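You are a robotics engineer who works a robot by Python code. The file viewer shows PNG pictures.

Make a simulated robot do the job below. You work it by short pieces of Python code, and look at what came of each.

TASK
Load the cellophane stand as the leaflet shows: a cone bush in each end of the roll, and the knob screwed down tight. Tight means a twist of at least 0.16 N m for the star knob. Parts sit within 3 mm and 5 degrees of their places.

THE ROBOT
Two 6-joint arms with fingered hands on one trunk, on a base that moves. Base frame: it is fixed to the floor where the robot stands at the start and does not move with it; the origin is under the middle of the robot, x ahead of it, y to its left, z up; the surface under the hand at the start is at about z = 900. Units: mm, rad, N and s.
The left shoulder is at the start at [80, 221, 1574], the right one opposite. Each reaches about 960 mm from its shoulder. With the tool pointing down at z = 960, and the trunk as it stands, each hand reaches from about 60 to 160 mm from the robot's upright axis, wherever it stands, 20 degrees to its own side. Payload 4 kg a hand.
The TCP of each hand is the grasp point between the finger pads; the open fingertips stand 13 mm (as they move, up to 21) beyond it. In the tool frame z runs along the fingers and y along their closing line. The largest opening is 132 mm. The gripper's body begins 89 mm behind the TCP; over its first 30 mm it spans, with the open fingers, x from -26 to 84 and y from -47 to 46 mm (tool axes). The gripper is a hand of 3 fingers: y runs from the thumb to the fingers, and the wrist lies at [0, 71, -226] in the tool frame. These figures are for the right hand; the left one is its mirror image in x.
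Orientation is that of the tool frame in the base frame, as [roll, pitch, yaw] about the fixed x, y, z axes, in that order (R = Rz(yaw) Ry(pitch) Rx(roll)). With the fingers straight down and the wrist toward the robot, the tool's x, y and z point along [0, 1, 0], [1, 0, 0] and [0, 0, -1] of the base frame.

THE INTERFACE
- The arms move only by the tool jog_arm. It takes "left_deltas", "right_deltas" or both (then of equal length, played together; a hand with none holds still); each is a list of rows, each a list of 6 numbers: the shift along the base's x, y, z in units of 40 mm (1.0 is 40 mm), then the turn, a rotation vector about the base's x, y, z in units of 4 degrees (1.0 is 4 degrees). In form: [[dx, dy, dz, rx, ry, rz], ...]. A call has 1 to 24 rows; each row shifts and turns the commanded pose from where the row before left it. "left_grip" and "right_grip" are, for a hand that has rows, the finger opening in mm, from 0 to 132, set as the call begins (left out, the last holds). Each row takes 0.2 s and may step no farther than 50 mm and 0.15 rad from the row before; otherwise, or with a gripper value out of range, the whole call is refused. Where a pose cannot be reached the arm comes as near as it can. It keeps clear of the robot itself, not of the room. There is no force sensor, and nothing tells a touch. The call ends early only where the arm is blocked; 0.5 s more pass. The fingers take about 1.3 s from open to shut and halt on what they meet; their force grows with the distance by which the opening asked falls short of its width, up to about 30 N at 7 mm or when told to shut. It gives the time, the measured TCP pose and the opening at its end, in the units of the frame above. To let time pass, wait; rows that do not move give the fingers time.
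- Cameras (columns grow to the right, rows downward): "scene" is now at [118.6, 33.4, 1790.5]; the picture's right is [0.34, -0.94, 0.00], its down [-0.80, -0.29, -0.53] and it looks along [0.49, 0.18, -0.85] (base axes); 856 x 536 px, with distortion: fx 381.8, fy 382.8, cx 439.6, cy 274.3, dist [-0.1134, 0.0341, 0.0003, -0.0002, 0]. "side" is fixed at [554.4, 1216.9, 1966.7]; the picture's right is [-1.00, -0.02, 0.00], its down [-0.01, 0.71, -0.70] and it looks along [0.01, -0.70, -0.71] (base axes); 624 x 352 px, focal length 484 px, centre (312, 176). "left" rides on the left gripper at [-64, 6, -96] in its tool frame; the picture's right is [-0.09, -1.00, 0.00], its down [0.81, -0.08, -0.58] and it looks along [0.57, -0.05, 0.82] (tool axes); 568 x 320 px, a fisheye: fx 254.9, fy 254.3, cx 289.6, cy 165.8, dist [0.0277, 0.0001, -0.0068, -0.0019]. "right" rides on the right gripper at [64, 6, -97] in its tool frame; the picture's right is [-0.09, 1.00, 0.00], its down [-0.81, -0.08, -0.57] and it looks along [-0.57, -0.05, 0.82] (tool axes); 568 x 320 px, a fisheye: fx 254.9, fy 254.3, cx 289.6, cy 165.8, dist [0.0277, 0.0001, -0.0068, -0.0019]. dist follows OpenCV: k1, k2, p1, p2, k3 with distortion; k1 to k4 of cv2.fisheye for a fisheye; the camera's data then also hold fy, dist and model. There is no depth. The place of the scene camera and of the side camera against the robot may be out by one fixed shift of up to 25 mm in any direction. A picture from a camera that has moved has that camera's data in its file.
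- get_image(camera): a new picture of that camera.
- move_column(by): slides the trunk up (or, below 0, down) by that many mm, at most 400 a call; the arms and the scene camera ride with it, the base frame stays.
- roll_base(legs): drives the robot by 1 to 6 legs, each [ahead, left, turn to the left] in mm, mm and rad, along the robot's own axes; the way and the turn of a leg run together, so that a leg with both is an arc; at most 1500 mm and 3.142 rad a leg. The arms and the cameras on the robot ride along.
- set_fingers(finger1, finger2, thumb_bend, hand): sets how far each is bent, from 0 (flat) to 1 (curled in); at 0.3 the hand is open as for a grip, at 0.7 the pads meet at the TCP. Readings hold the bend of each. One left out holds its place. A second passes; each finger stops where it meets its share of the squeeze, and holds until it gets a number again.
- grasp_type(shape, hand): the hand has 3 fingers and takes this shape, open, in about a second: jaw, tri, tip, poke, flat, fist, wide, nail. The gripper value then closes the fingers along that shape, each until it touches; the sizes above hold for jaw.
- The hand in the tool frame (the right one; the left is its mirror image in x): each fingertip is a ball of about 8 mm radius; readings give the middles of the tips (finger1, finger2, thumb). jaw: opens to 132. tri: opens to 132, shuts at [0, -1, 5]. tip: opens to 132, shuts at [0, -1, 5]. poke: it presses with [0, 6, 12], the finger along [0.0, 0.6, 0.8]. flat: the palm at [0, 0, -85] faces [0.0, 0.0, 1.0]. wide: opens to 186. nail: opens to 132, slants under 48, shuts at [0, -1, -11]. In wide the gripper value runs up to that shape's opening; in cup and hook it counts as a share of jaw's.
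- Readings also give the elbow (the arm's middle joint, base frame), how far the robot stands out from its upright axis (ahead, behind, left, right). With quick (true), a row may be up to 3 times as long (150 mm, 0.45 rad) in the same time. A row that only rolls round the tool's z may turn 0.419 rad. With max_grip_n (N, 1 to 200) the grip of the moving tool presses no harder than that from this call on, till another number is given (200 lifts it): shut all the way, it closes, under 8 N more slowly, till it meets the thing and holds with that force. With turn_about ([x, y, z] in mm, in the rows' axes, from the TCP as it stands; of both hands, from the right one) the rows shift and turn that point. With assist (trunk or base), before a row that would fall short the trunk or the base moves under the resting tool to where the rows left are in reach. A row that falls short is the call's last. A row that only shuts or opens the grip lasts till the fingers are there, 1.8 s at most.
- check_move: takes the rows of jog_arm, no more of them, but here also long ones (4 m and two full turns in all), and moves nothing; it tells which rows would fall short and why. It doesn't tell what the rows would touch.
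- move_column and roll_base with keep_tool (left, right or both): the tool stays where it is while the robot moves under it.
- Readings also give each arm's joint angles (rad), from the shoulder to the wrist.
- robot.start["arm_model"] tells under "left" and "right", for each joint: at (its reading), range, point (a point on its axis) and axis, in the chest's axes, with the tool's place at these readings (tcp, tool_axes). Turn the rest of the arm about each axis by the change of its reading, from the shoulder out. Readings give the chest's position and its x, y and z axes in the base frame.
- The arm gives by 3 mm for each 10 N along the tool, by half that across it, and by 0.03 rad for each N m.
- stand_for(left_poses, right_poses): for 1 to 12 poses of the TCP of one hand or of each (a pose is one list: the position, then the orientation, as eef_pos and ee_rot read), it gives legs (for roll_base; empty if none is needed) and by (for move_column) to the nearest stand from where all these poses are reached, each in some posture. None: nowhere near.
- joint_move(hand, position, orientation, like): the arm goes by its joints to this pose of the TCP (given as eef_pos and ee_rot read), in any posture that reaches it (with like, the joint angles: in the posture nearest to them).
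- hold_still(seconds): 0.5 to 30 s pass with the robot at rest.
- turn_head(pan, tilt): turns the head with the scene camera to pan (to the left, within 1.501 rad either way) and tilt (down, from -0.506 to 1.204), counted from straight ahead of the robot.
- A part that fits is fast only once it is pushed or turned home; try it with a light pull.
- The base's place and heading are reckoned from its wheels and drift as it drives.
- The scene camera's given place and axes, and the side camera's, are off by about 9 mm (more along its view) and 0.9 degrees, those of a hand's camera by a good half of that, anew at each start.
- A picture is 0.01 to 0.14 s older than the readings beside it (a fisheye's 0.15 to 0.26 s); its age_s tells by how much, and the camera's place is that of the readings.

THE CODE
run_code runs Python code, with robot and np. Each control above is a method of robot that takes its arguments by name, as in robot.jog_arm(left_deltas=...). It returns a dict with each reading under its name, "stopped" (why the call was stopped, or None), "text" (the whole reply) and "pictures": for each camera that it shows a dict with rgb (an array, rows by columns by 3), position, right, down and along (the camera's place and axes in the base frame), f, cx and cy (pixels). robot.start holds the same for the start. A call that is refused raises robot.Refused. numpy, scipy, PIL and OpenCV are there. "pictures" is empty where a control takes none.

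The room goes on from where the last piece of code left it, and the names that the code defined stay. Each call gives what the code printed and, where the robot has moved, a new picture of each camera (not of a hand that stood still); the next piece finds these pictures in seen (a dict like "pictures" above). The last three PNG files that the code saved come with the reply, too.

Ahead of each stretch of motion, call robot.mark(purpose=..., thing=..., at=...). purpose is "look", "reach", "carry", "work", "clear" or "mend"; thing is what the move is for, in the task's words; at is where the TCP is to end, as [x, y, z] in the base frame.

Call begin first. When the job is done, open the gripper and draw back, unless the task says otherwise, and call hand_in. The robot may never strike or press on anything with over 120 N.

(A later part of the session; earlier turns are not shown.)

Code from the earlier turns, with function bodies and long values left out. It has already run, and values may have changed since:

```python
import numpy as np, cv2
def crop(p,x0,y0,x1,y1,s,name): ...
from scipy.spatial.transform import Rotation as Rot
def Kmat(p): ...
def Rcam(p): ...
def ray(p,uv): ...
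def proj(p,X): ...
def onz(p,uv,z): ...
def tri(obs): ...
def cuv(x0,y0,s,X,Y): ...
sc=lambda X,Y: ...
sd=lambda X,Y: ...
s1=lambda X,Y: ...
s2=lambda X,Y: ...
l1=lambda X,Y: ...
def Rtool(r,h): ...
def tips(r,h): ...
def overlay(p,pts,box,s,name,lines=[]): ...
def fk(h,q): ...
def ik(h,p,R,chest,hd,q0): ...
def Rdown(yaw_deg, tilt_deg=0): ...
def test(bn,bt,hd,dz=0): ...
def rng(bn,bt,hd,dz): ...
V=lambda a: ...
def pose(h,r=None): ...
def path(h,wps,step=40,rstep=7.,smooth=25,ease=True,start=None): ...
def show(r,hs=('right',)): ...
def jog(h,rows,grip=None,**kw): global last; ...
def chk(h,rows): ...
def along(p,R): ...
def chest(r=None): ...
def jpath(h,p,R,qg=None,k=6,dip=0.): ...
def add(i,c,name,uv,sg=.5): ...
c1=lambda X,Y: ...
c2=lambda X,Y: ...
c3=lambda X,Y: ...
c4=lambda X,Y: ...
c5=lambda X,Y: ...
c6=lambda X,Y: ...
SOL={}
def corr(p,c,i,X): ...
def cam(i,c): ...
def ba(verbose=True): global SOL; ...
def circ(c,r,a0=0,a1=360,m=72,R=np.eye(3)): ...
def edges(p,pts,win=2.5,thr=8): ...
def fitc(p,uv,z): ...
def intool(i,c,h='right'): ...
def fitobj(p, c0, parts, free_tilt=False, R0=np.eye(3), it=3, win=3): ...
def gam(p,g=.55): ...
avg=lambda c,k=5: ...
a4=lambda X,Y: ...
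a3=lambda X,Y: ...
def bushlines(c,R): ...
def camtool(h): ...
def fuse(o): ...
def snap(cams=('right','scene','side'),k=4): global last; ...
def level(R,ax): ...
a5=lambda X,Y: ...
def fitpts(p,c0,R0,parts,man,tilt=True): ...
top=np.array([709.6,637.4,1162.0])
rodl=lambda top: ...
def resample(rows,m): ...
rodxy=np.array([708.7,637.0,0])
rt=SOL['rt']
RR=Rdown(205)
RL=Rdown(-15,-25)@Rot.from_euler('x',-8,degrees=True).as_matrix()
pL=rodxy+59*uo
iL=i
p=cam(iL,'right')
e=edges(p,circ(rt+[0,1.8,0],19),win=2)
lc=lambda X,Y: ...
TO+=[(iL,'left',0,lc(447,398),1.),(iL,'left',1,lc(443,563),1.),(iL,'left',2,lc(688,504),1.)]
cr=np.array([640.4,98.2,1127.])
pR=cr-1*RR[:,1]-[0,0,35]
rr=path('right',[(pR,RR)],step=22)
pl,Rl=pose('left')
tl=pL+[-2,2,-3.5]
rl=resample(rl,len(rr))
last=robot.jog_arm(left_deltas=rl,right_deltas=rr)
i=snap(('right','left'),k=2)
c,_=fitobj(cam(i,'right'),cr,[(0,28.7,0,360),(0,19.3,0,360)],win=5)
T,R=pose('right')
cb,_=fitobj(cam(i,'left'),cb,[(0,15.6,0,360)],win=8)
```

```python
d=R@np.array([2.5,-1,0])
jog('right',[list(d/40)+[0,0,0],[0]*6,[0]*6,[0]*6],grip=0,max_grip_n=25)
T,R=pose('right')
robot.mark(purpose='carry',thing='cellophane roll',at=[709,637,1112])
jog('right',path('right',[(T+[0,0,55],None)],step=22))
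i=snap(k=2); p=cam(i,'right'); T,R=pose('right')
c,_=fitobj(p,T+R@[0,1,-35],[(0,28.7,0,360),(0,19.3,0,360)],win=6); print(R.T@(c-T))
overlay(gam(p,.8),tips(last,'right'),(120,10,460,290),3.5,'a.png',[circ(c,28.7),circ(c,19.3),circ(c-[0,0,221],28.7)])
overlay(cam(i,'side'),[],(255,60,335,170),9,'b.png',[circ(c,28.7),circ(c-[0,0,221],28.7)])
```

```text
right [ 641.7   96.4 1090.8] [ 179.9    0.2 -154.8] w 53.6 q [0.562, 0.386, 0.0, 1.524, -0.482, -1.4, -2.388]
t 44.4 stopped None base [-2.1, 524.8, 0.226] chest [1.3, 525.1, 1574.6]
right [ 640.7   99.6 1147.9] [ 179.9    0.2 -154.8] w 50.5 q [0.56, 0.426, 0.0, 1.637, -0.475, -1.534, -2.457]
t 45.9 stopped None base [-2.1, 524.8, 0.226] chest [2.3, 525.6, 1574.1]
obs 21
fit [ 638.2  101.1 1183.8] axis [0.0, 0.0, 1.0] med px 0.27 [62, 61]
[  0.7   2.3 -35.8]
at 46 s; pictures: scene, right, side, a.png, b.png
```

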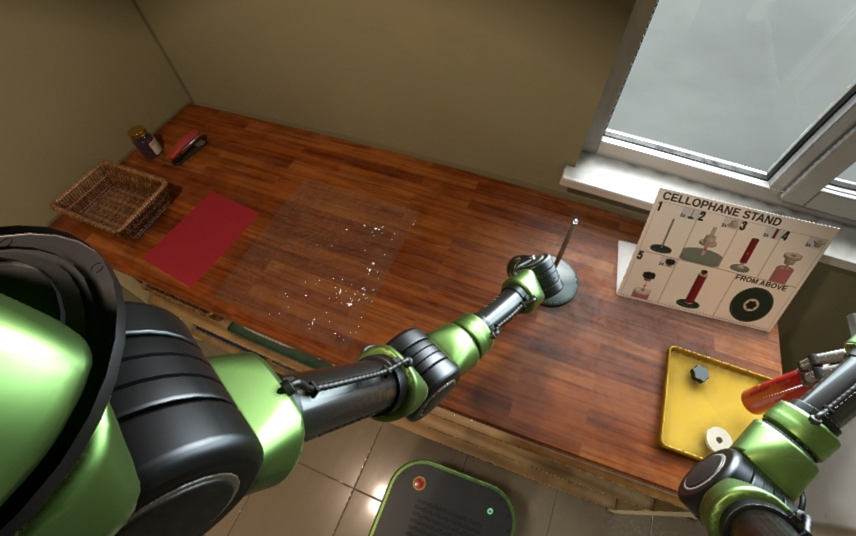

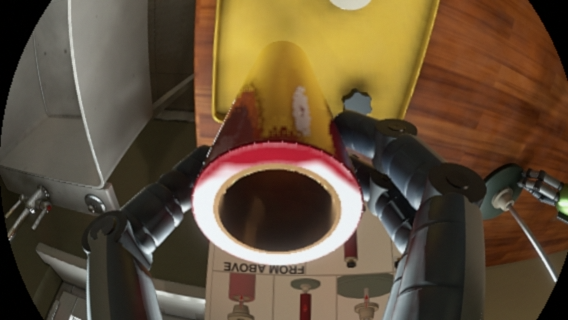

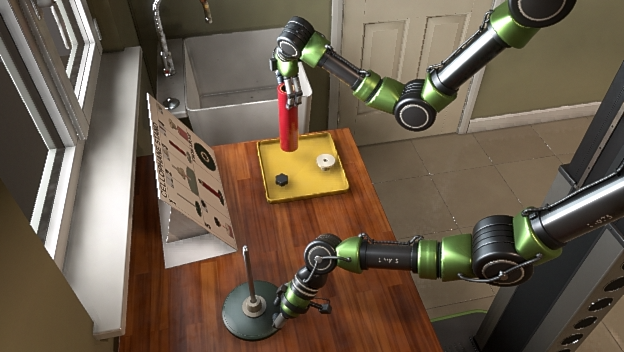

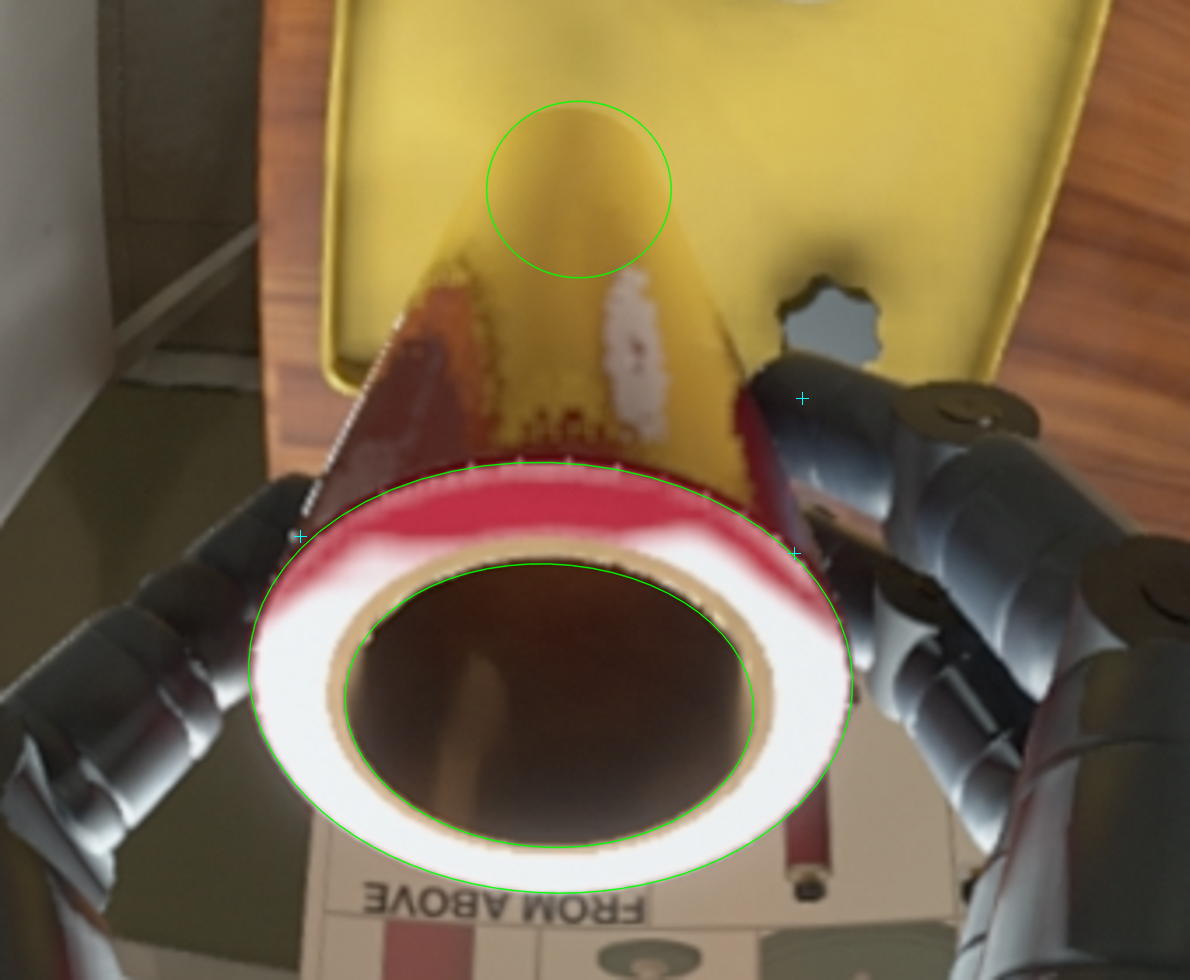

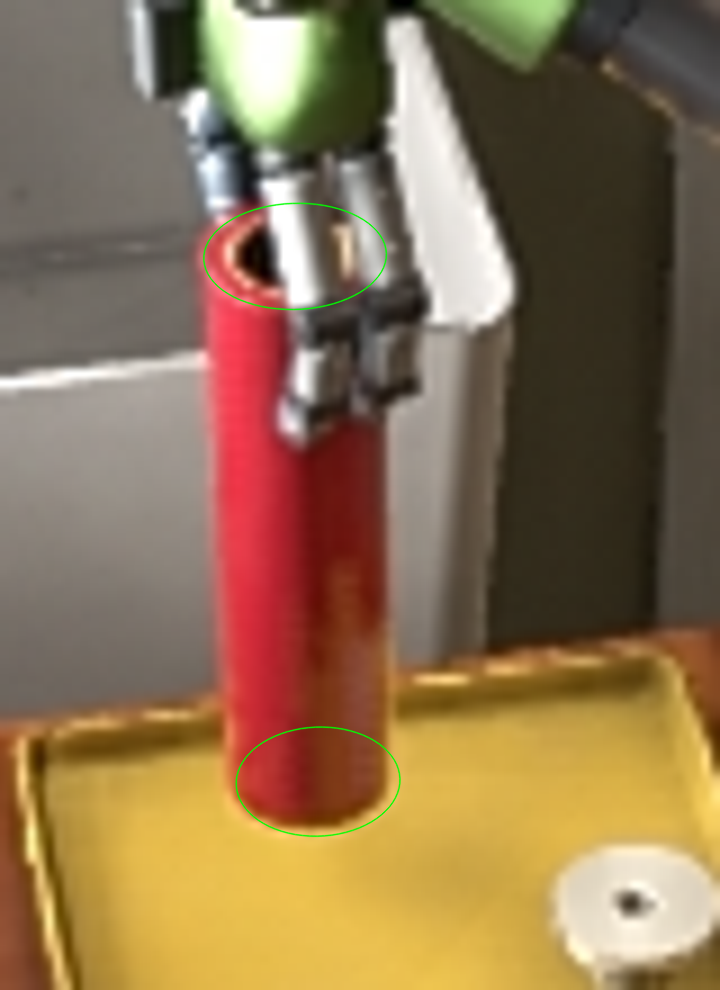

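```python
ct=R.T@(c-T)
RP=Rdown(255)
off=RP@np.array([0,1.8,0])
tg=np.r_[rodxy[:2],1162+22+185]-off
rows=path('right',[(np.array([665,330,1320.]),Rdown(228)),(tg+[-10,-70,14],Rdown(250)),(tg,RP)],step=42,smooth=45)
r=robot.check_move(right_deltas=rows); print(len(rows),r['text'][:300])
if 'every row' in r['text']:
    jog('right',rows)
    i=snap(('right','left','scene','side'),k=2); p=cam(i,'right'); T,R=pose('right')
    c,_=fitobj(p,T+R@ct,[(0,28.7,0,360),(0,19.3,0,360)],win=4); print(R.T@(c-T))
    L=[circ(c,28.7),circ(c-[0,0,221],28.7),circ(top,4),circ(np.r_[rodxy[:2],918],73)]
    overlay(gam(p,.8),[],(190,0,390,200),5,'a.png',L)
    overlay(cam(i,'side'),[],(200,130,290,280),7,'b.png',L)
    overlay(cam(i,'scene'),[],(530,130,650,280),7,'c.png',L)
```

```text
16 every row is in reach
right fingertips at the last pose, as now bent (base frame): [[676.0, 632.0, 1364.0], [682.0, 655.0, 1364.0], [743.0, 626.0, 1366.0]]
right [ 712.4  633.  1368.1] [-179.9   -0.6 -105.2] w 50.4 q [-0.335, 0.97, 0.0, 1.346, -0.513, -1.77, -2.564]
t 49.7 stopped None base [-2.1, 524.8, 0.226] chest [3.0, 526.8, 1574.6]
obs 22
fit [ 709.8  633.  1404.2] axis [0.0, 0.0, 1.0] med px 0.41 [61, 62]
[  1.    2.4 -35.4]
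at 50 s; pictures: scene, right, side, a.png, b.png, c.png
```

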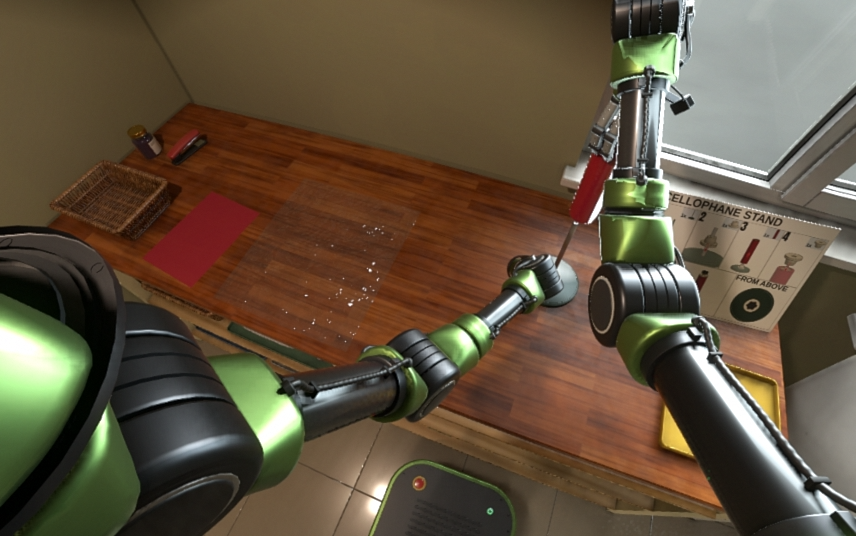

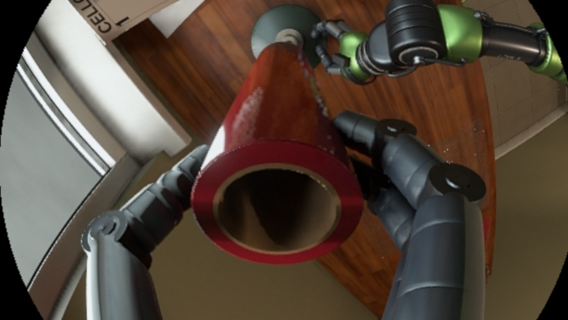

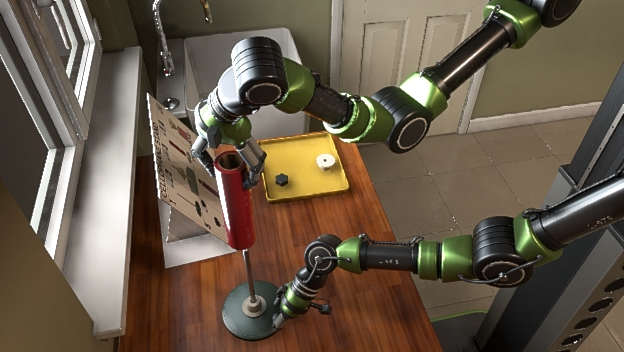

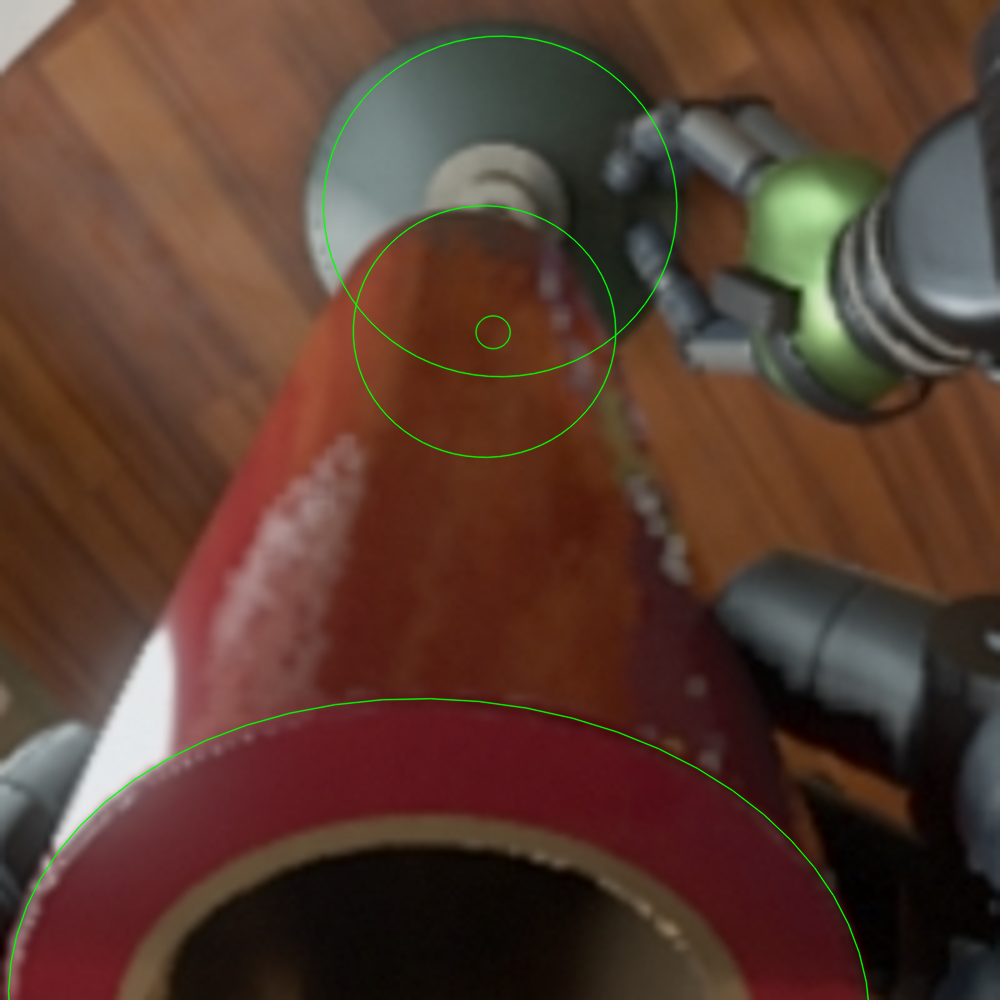

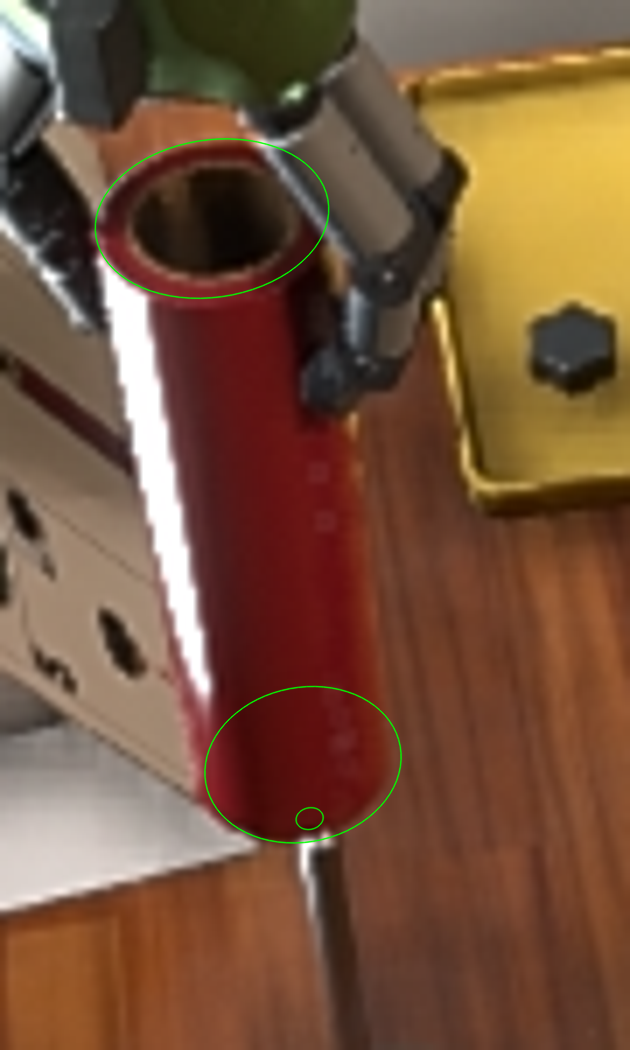

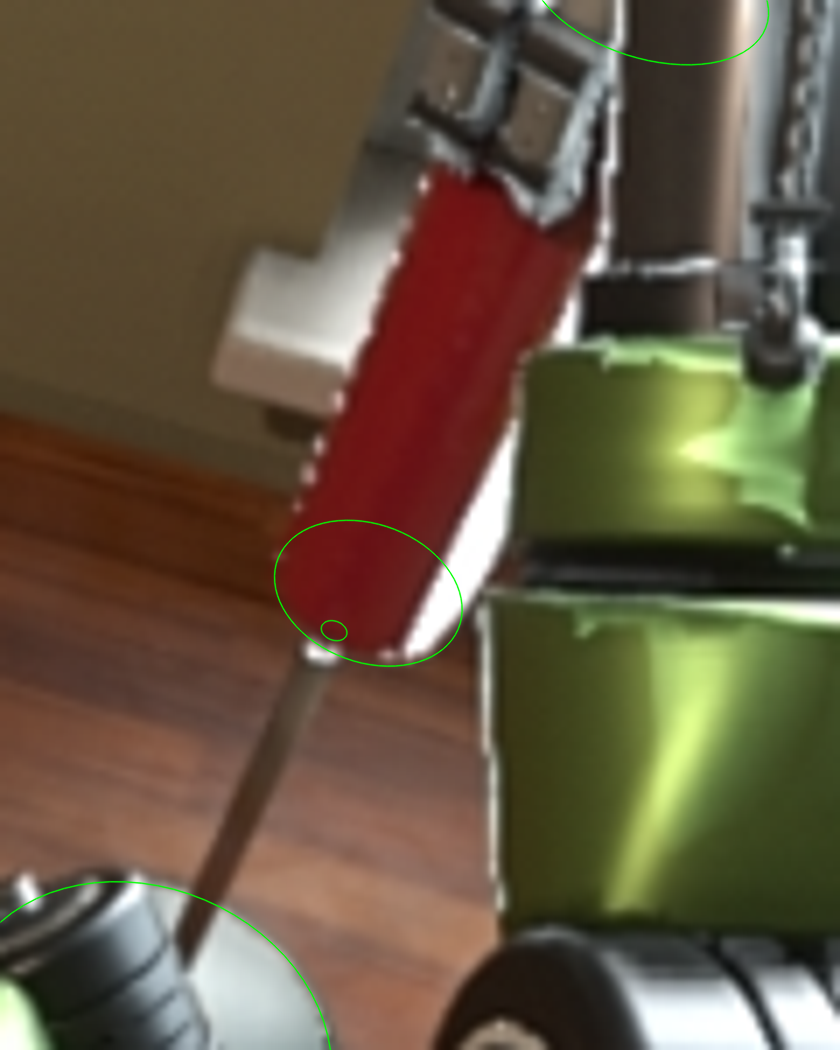

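```python
T,R=pose('right'); ct=R.T@(c-T)
Rq=Rot.from_euler('z',-6,degrees=True).as_matrix()@RP
jog('right',path('right',[(T+[-2,3,-20],RP),(T+[-2,3,-222],RP)],step=32,smooth=5))
i=snap(('right','left','scene','side'),k=2); p=cam(i,'right'); T,R=pose('right')
c,_=fitobj(p,T+R@ct,[(0,28.7,0,360),(0,19.3,0,360)],win=4); print(R.T@(c-T))
L=[circ(c,28.7),circ(c-[0,0,221],28.7),circ(top,4),circ(np.r_[rodxy[:2],918],73)]
overlay(gam(p,.8),[],(190,0,390,280),4,'a.png',L)
overlay(cam(i,'side'),[],(215,230,295,345),9,'b.png',L)
overlay(gam(cam(i,'left'),.8),[],(200,150,360,320),6,'c.png',bushlines(cb,np.eye(3))+[circ(np.r_[cb[:2],c[2]-221],28.7)])
```

```text
right [ 710.1  639.  1146.2] [-179.9    0.2 -105.1] w 50.4 q [-0.34, 0.691, 0.0, 1.18, -0.506, -1.375, -2.337]
t 51.9 stopped None base [-2.1, 524.8, 0.226] chest [2.9, 527.0, 1574.6]
obs 23
fit [ 706.5  637.9 1181.7] axis [0.0, 0.0, 1.0] med px 0.4 [65, 62]
[  1.2   2.2 -35.9]
at 52 s; pictures: scene, right, side, a.png, b.png, c.png
```

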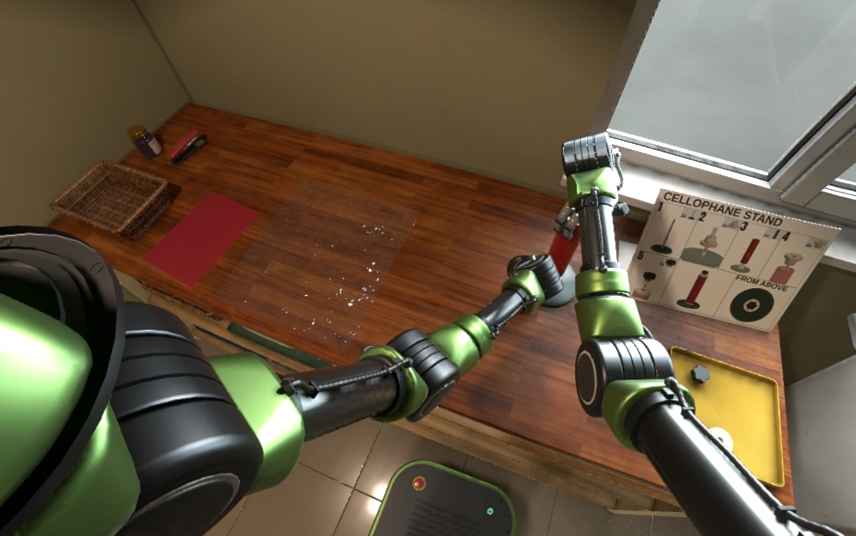

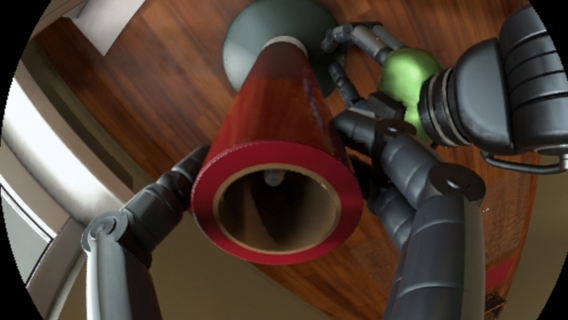

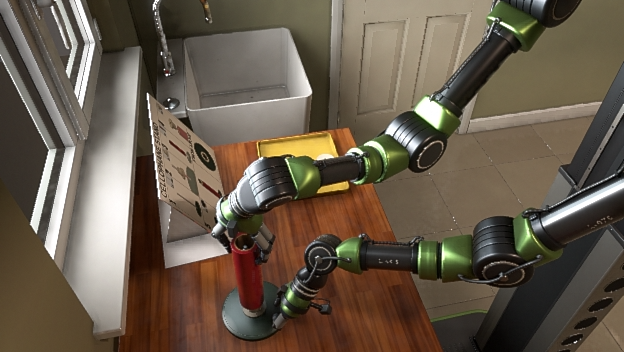

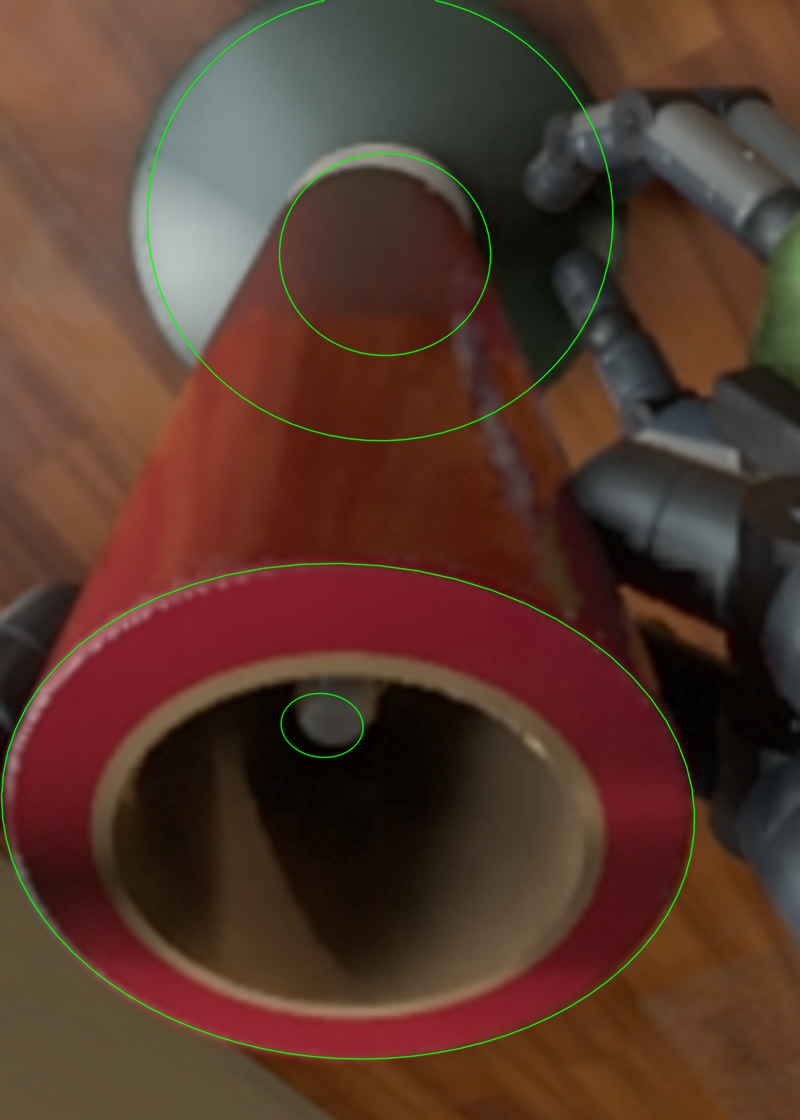

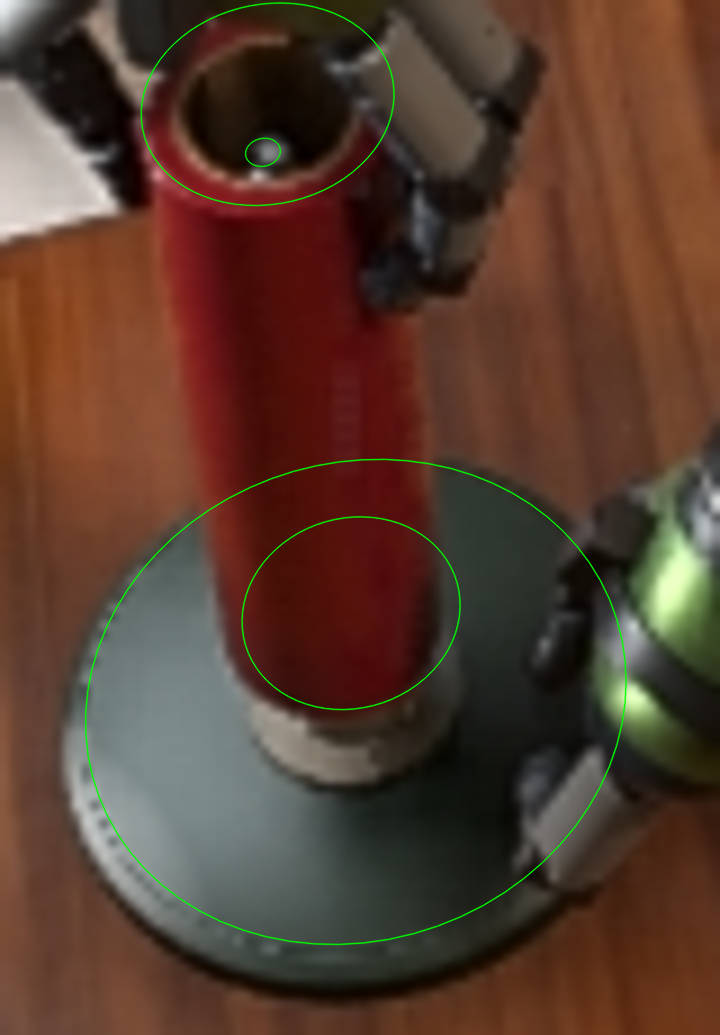

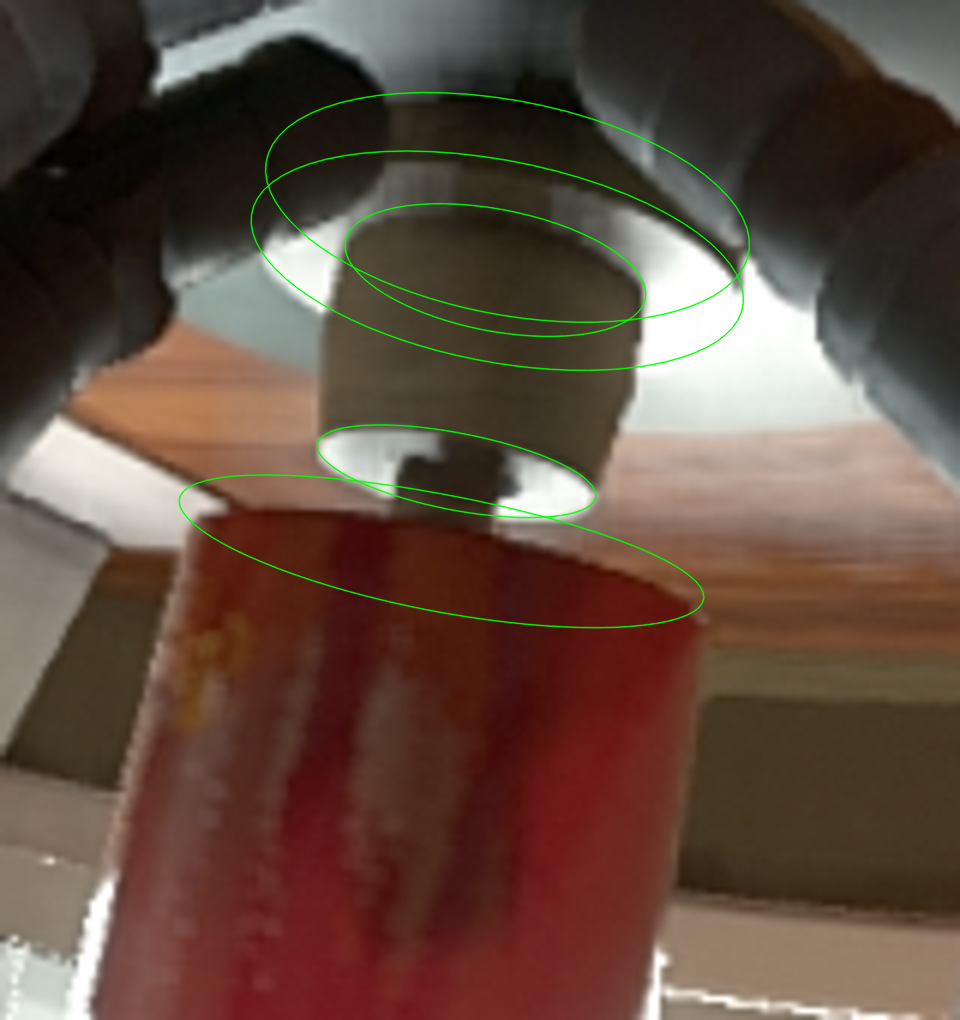

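```python
jog('right',[[0,-.5/40,-8/40,0,0,0],[0,0,-10/40,0,0,0],[0,0,-10/40,0,0,0],[0,0,-7/40,0,0,0],[0,0,-3/40,0,0,0]])
i=snap(('right','left','side'),k=2); p=cam(i,'right'); T,R=pose('right')
c,_=fitobj(p,T+R@ct,[(0,28.7,0,360),(0,19.3,0,360)],win=4); print(R.T@(c-T))
L=[circ(c,28.7),circ(c-[0,0,218],28.7),circ(top,4),circ(np.r_[rodxy[:2],918],73)]
overlay(gam(p,.8),[],(190,0,390,280),4,'a.png',L)
overlay(gam(cam(i,'left'),.7),[],(200,150,360,320),6,'c.png',bushlines(cb,np.eye(3))[1::2])
```

```text
right [ 710.   638.5 1111.2] [-180.     0.2 -105.2] w 50.4 q [-0.34, 0.677, 0.0, 1.101, -0.515, -1.297, -2.29]
t 53.1 stopped None base [-2.1, 524.8, 0.226] chest [2.0, 527.8, 1574.2]
obs 24
fit [ 706.5  638.2 1147.2] axis [0.0, 0.0, 1.0] med px 0.32 [64, 59]
[  0.8   2.  -35.9]
at 53 s; pictures: scene, right, side, a.png, c.png
```

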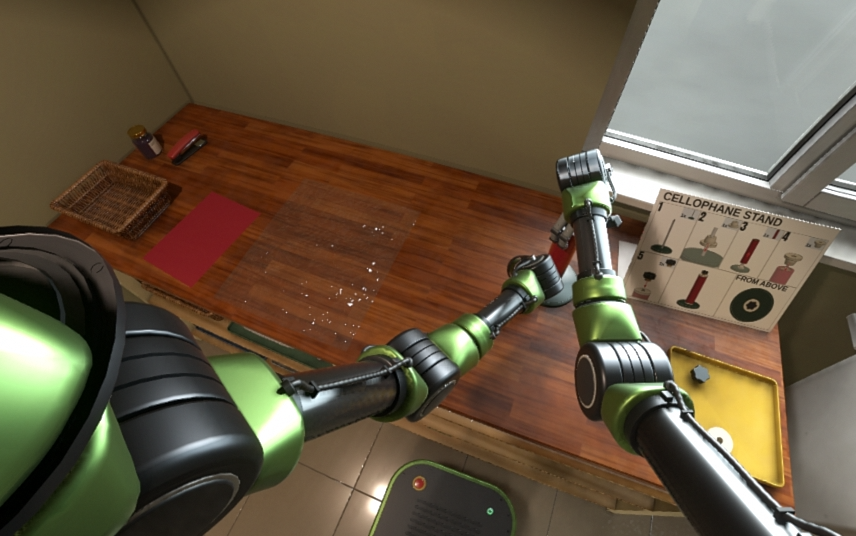

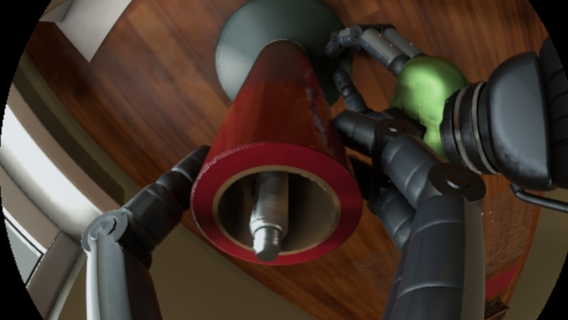

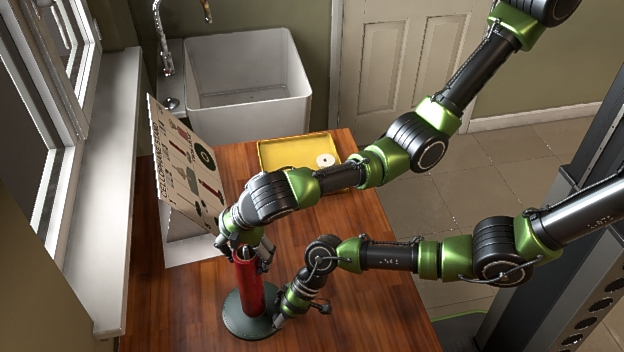

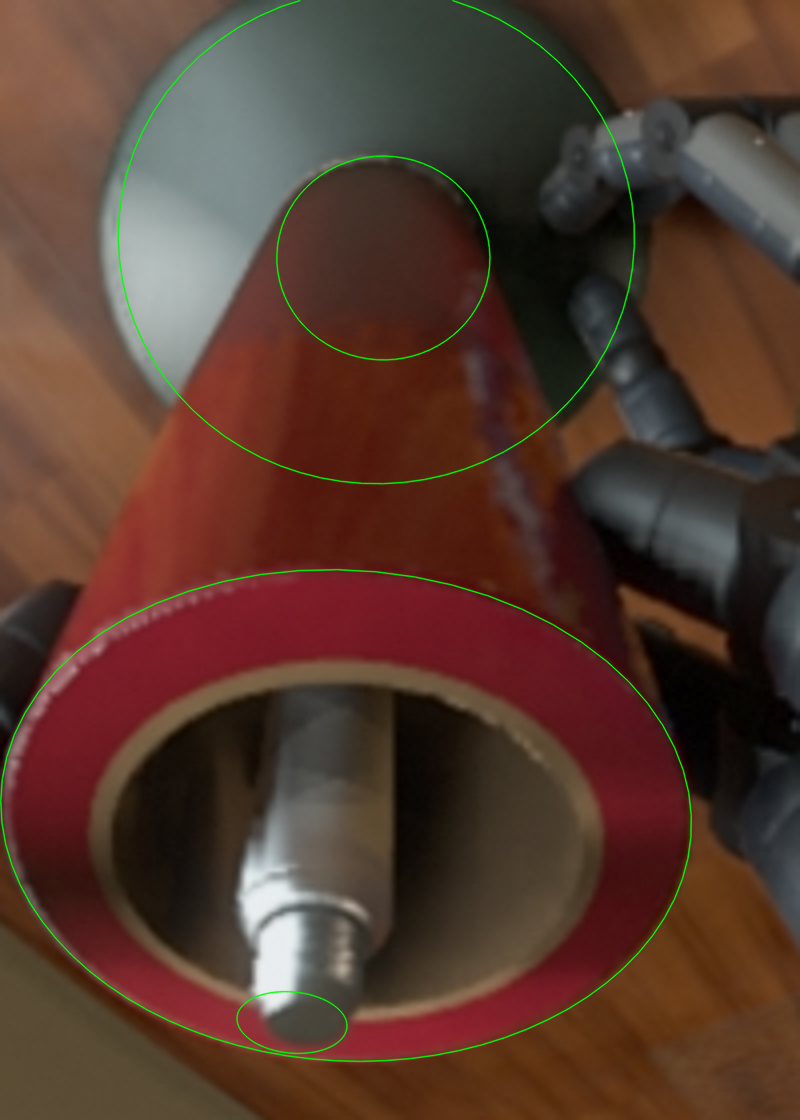

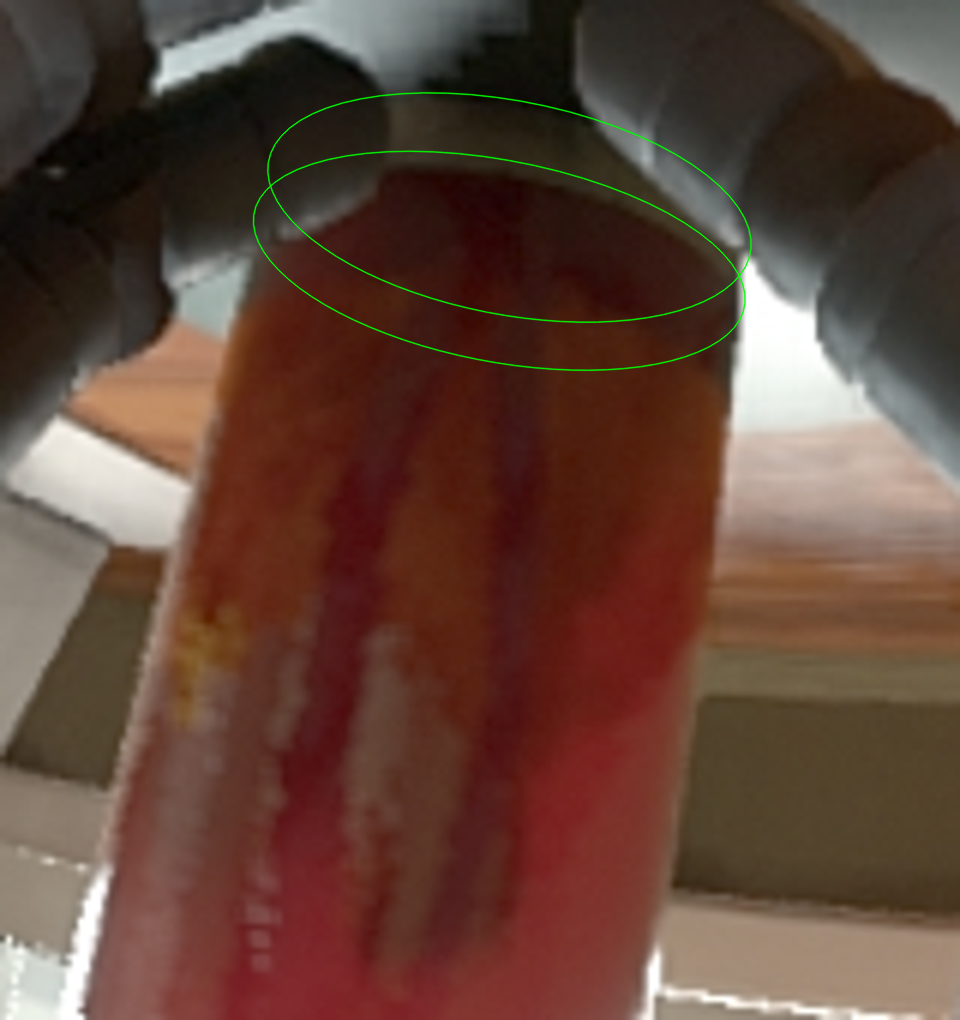

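```python
add(24,'right','top',cuv(190,0,4,305,1016),2.)
T,R=pose('right')
robot.mark(purpose='clear',thing='cellophane roll',at=list(T+[0,0,95]))
jog('right',[[0,0,2/40,0,0,0],[0]*6,[0]*6],grip=82)
rows=path('right',[(T+[0,0,92],None)],step=32)
jog('right',rows)
i=snap(('right','left','side'),k=2); iR=i; p=cam(i,'right')
c,_=fitobj(p,c,[(0,28.7,0,360),(0,19.3,0,360)],win=5)
overlay(gam(p,.8),[],(200,20,360,190),6,'a.png',[circ(c,28.7),circ(top,3.8),circ(top-[0,0,9.5],6)])
```

```text
right [ 709.2  638.2 1110. ] [-179.9    0.2 -105.2] w 82.3 q [-0.34, 0.674, 0.0, 1.103, -0.517, -1.295, -2.29]
t 54.5 stopped None base [-2.1, 524.8, 0.226] chest [1.9, 528.0, 1574.1]
right [ 710.   638.5 1205.2] [-179.9    0.2 -105.2] w 81.3 q [-0.34, 0.74, 0.0, 1.269, -0.497, -1.497, -2.402]
t 55.8 stopped None base [-2.1, 524.8, 0.226] chest [2.1, 528.0, 1574.1]
obs 25
fit [ 708.9  637.1 1148.1] axis [0.0, 0.0, 1.0] med px 0.22 [62, 71]
at 56 s; pictures: scene, right, side, a.png
```

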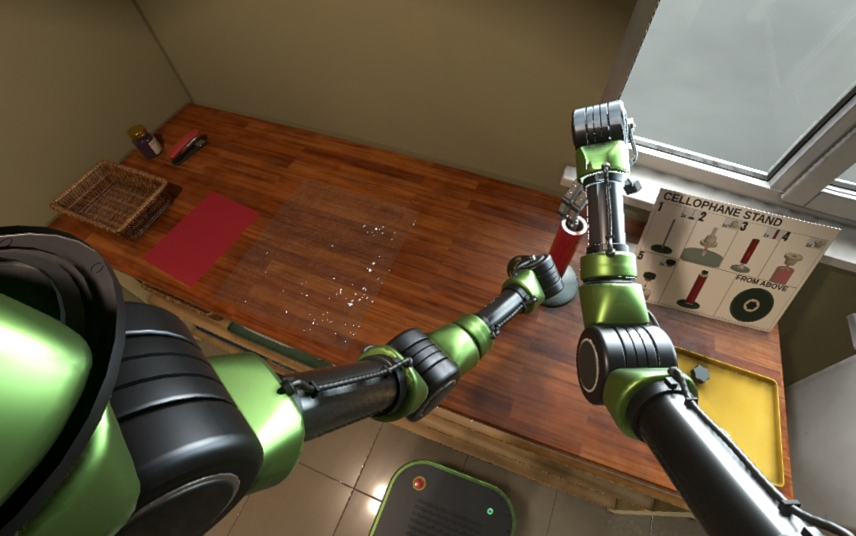

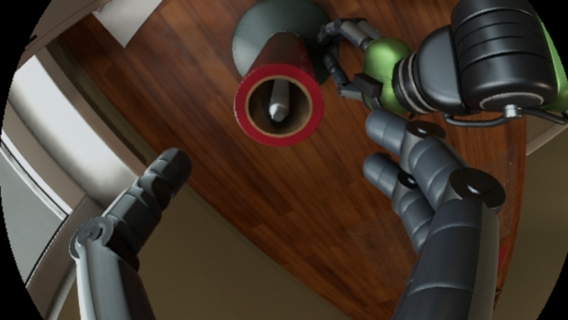

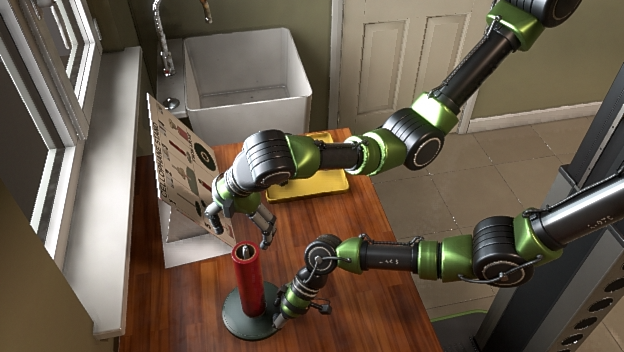

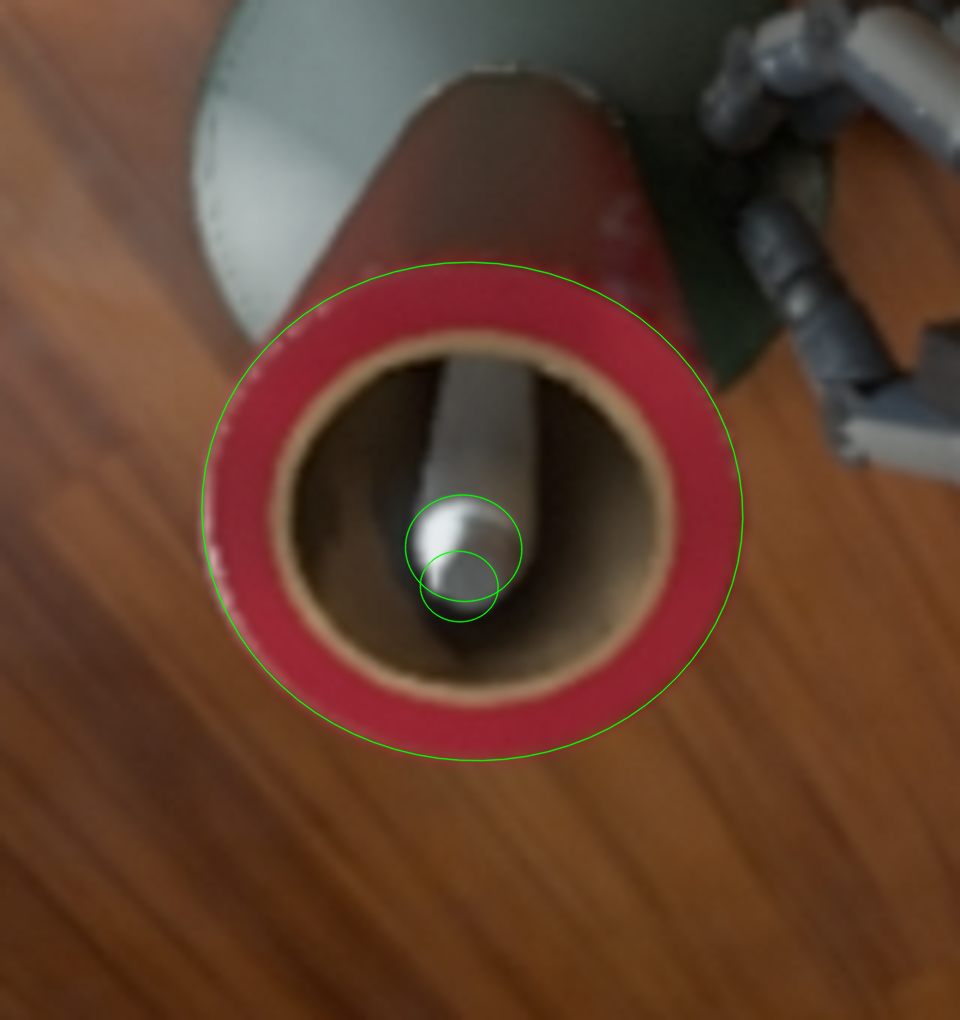

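```python
add(iR,'right','top',cuv(200,20,6,468,579),1.)
print(onz(cam(iR,'right'),cuv(200,20,6,468,579),1162.5))
b2=SOL['b2']+[0,1,0]; R2=Rdown(194)
p2=b2-1*R2[:,1]+[0,0,1]
T,R=pose('right')
rows=path('right',[(np.array([650,480,1200.]),Rdown(238)),(p2+[8,25,75],R2),(p2+[0,0,38],R2)],step=44,smooth=35)
r=robot.check_move(right_deltas=rows); print(len(rows),r['text'][:300])
if 'every row' in r['text']:
    robot.mark(purpose='reach',thing='upper cone bush',at=list(p2))
    jog('right',rows,grip=78)
    i=snap(k=2); p=cam(i,'right'); T,R=pose('right')
    B2=[(0,29.1,0,360),(0,7.0,0,360)]
    c,_=fitobj(p,b2,B2,win=6); print(R.T@(c-T))
    overlay(gam(p,.9),[],(170,20,400,200),5,'a.png',[circ(c,29.1),circ(c,7),circ(c-[0,0,7],29.1)])
```

```text
[ 708.4  636.8 1162.5]
15 every row is in reach
right fingertips at the last pose, as now bent (base frame): [[503.0, 178.0, 970.0], [526.0, 185.0, 970.0], [539.0, 86.0, 971.0]]
right [525.4 134.7 974.9] [ 180.     0.1 -165.5] w 77.4 q [0.548, 0.047, 0.0, 1.639, -0.592, -1.304, -2.096]
t 59.5 stopped None base [-2.1, 524.8, 0.226] chest [1.2, 526.4, 1574.5]
obs 26
fit [527.4 135.1 937.8] axis [0.0, 0.0, 1.0] med px 0.25 [72, 72]
[-2.2  0.1 37.6]
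at 59 s; pictures: scene, right, side, a.png
```

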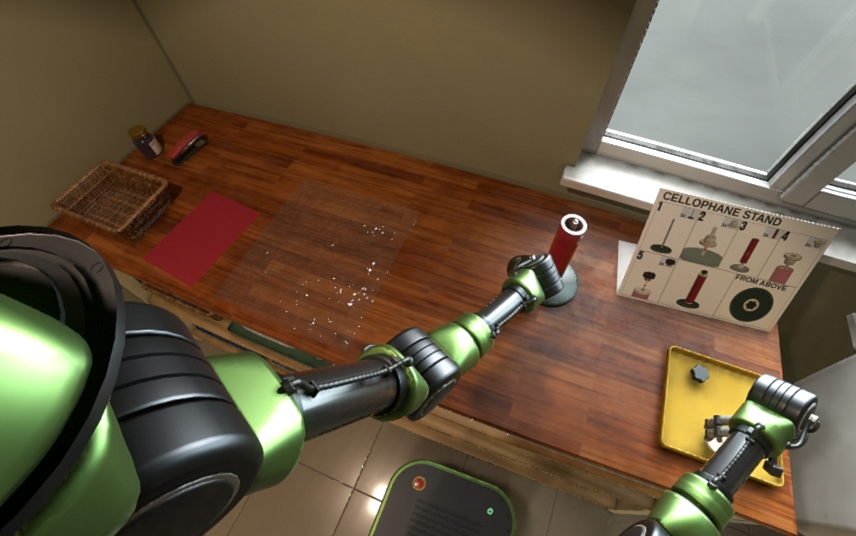

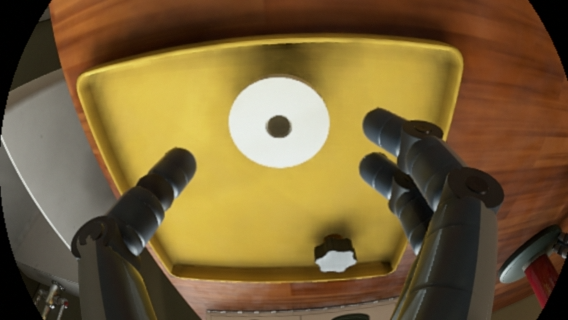

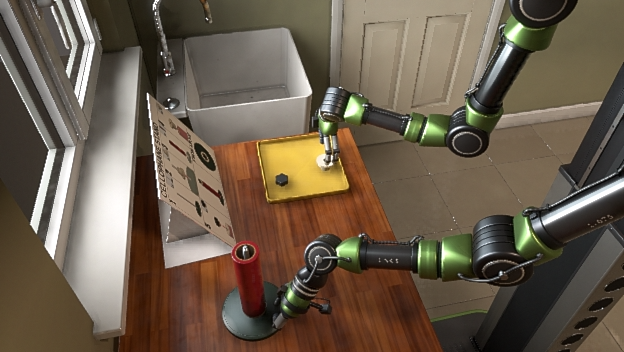

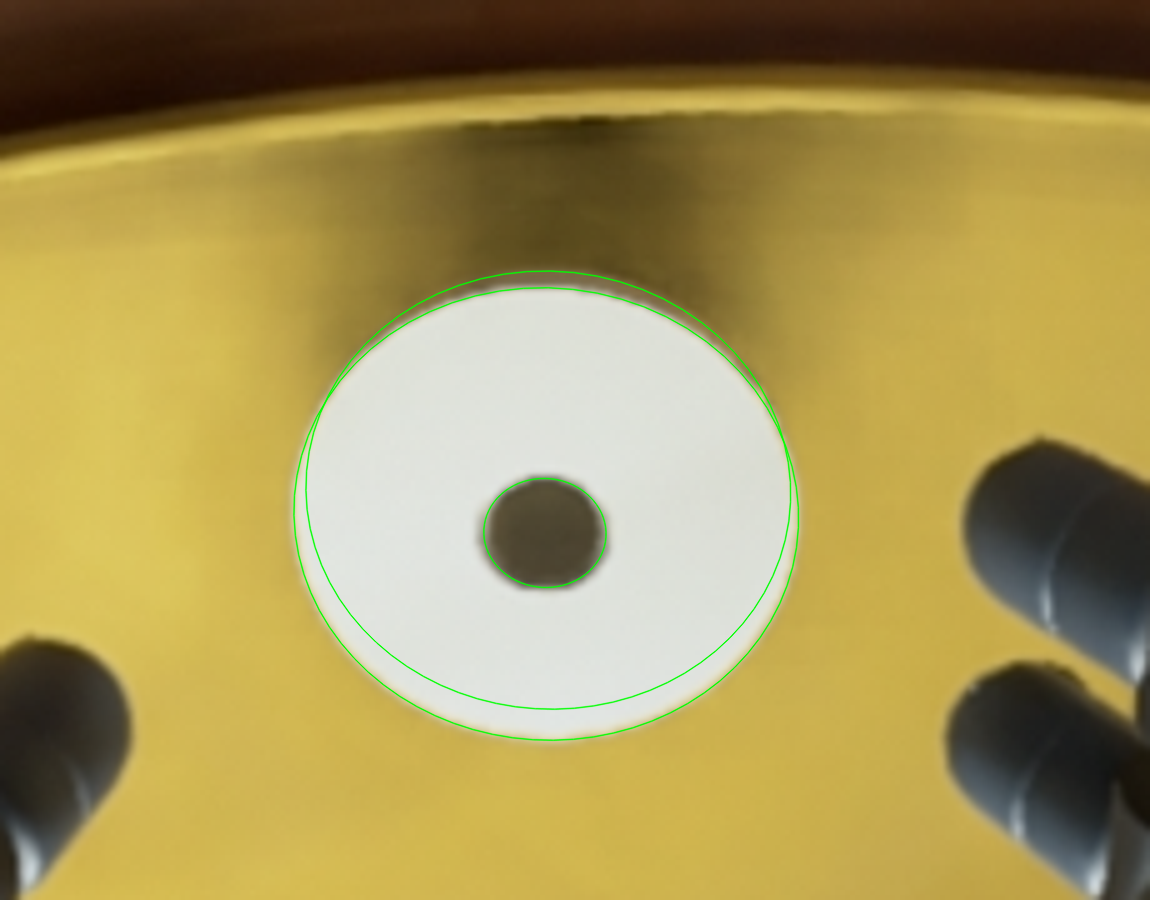

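```python
c2_=c.copy(); p2=c-1.5*R2[:,1]+[0,0,.7]
jog('right',path('right',[(p2,R2)],step=14))
i=snap(('right',),k=2); p=cam(i,'right'); T,R=pose('right')
c,_=fitobj(p,c2_,B2,win=6); e=R.T@(c-T); print(e)
overlay(gam(p,.9),tips(last,'right'),(150,70,420,240),4.5,'a.png',[circ(c,29.1),circ(c,7),circ(c-[0,0,7],29.1)])
```

```text
right [528.7 135.3 939.1] [ 180.     0.1 -166. ] w 77.4 q [0.546, 0.065, 0.0, 1.513, -0.614, -1.222, -2.025]
t 60.7 stopped None base [-2.1, 524.8, 0.226] chest [1.5, 526.2, 1574.5]
obs 27
fit [525.8 137.  936.6] axis [0.0, 0.0, 1.0] med px 0.29 [72, 69]
[1.5 3.  2.6]
at 61 s; pictures: scene, right, side, a.png
```

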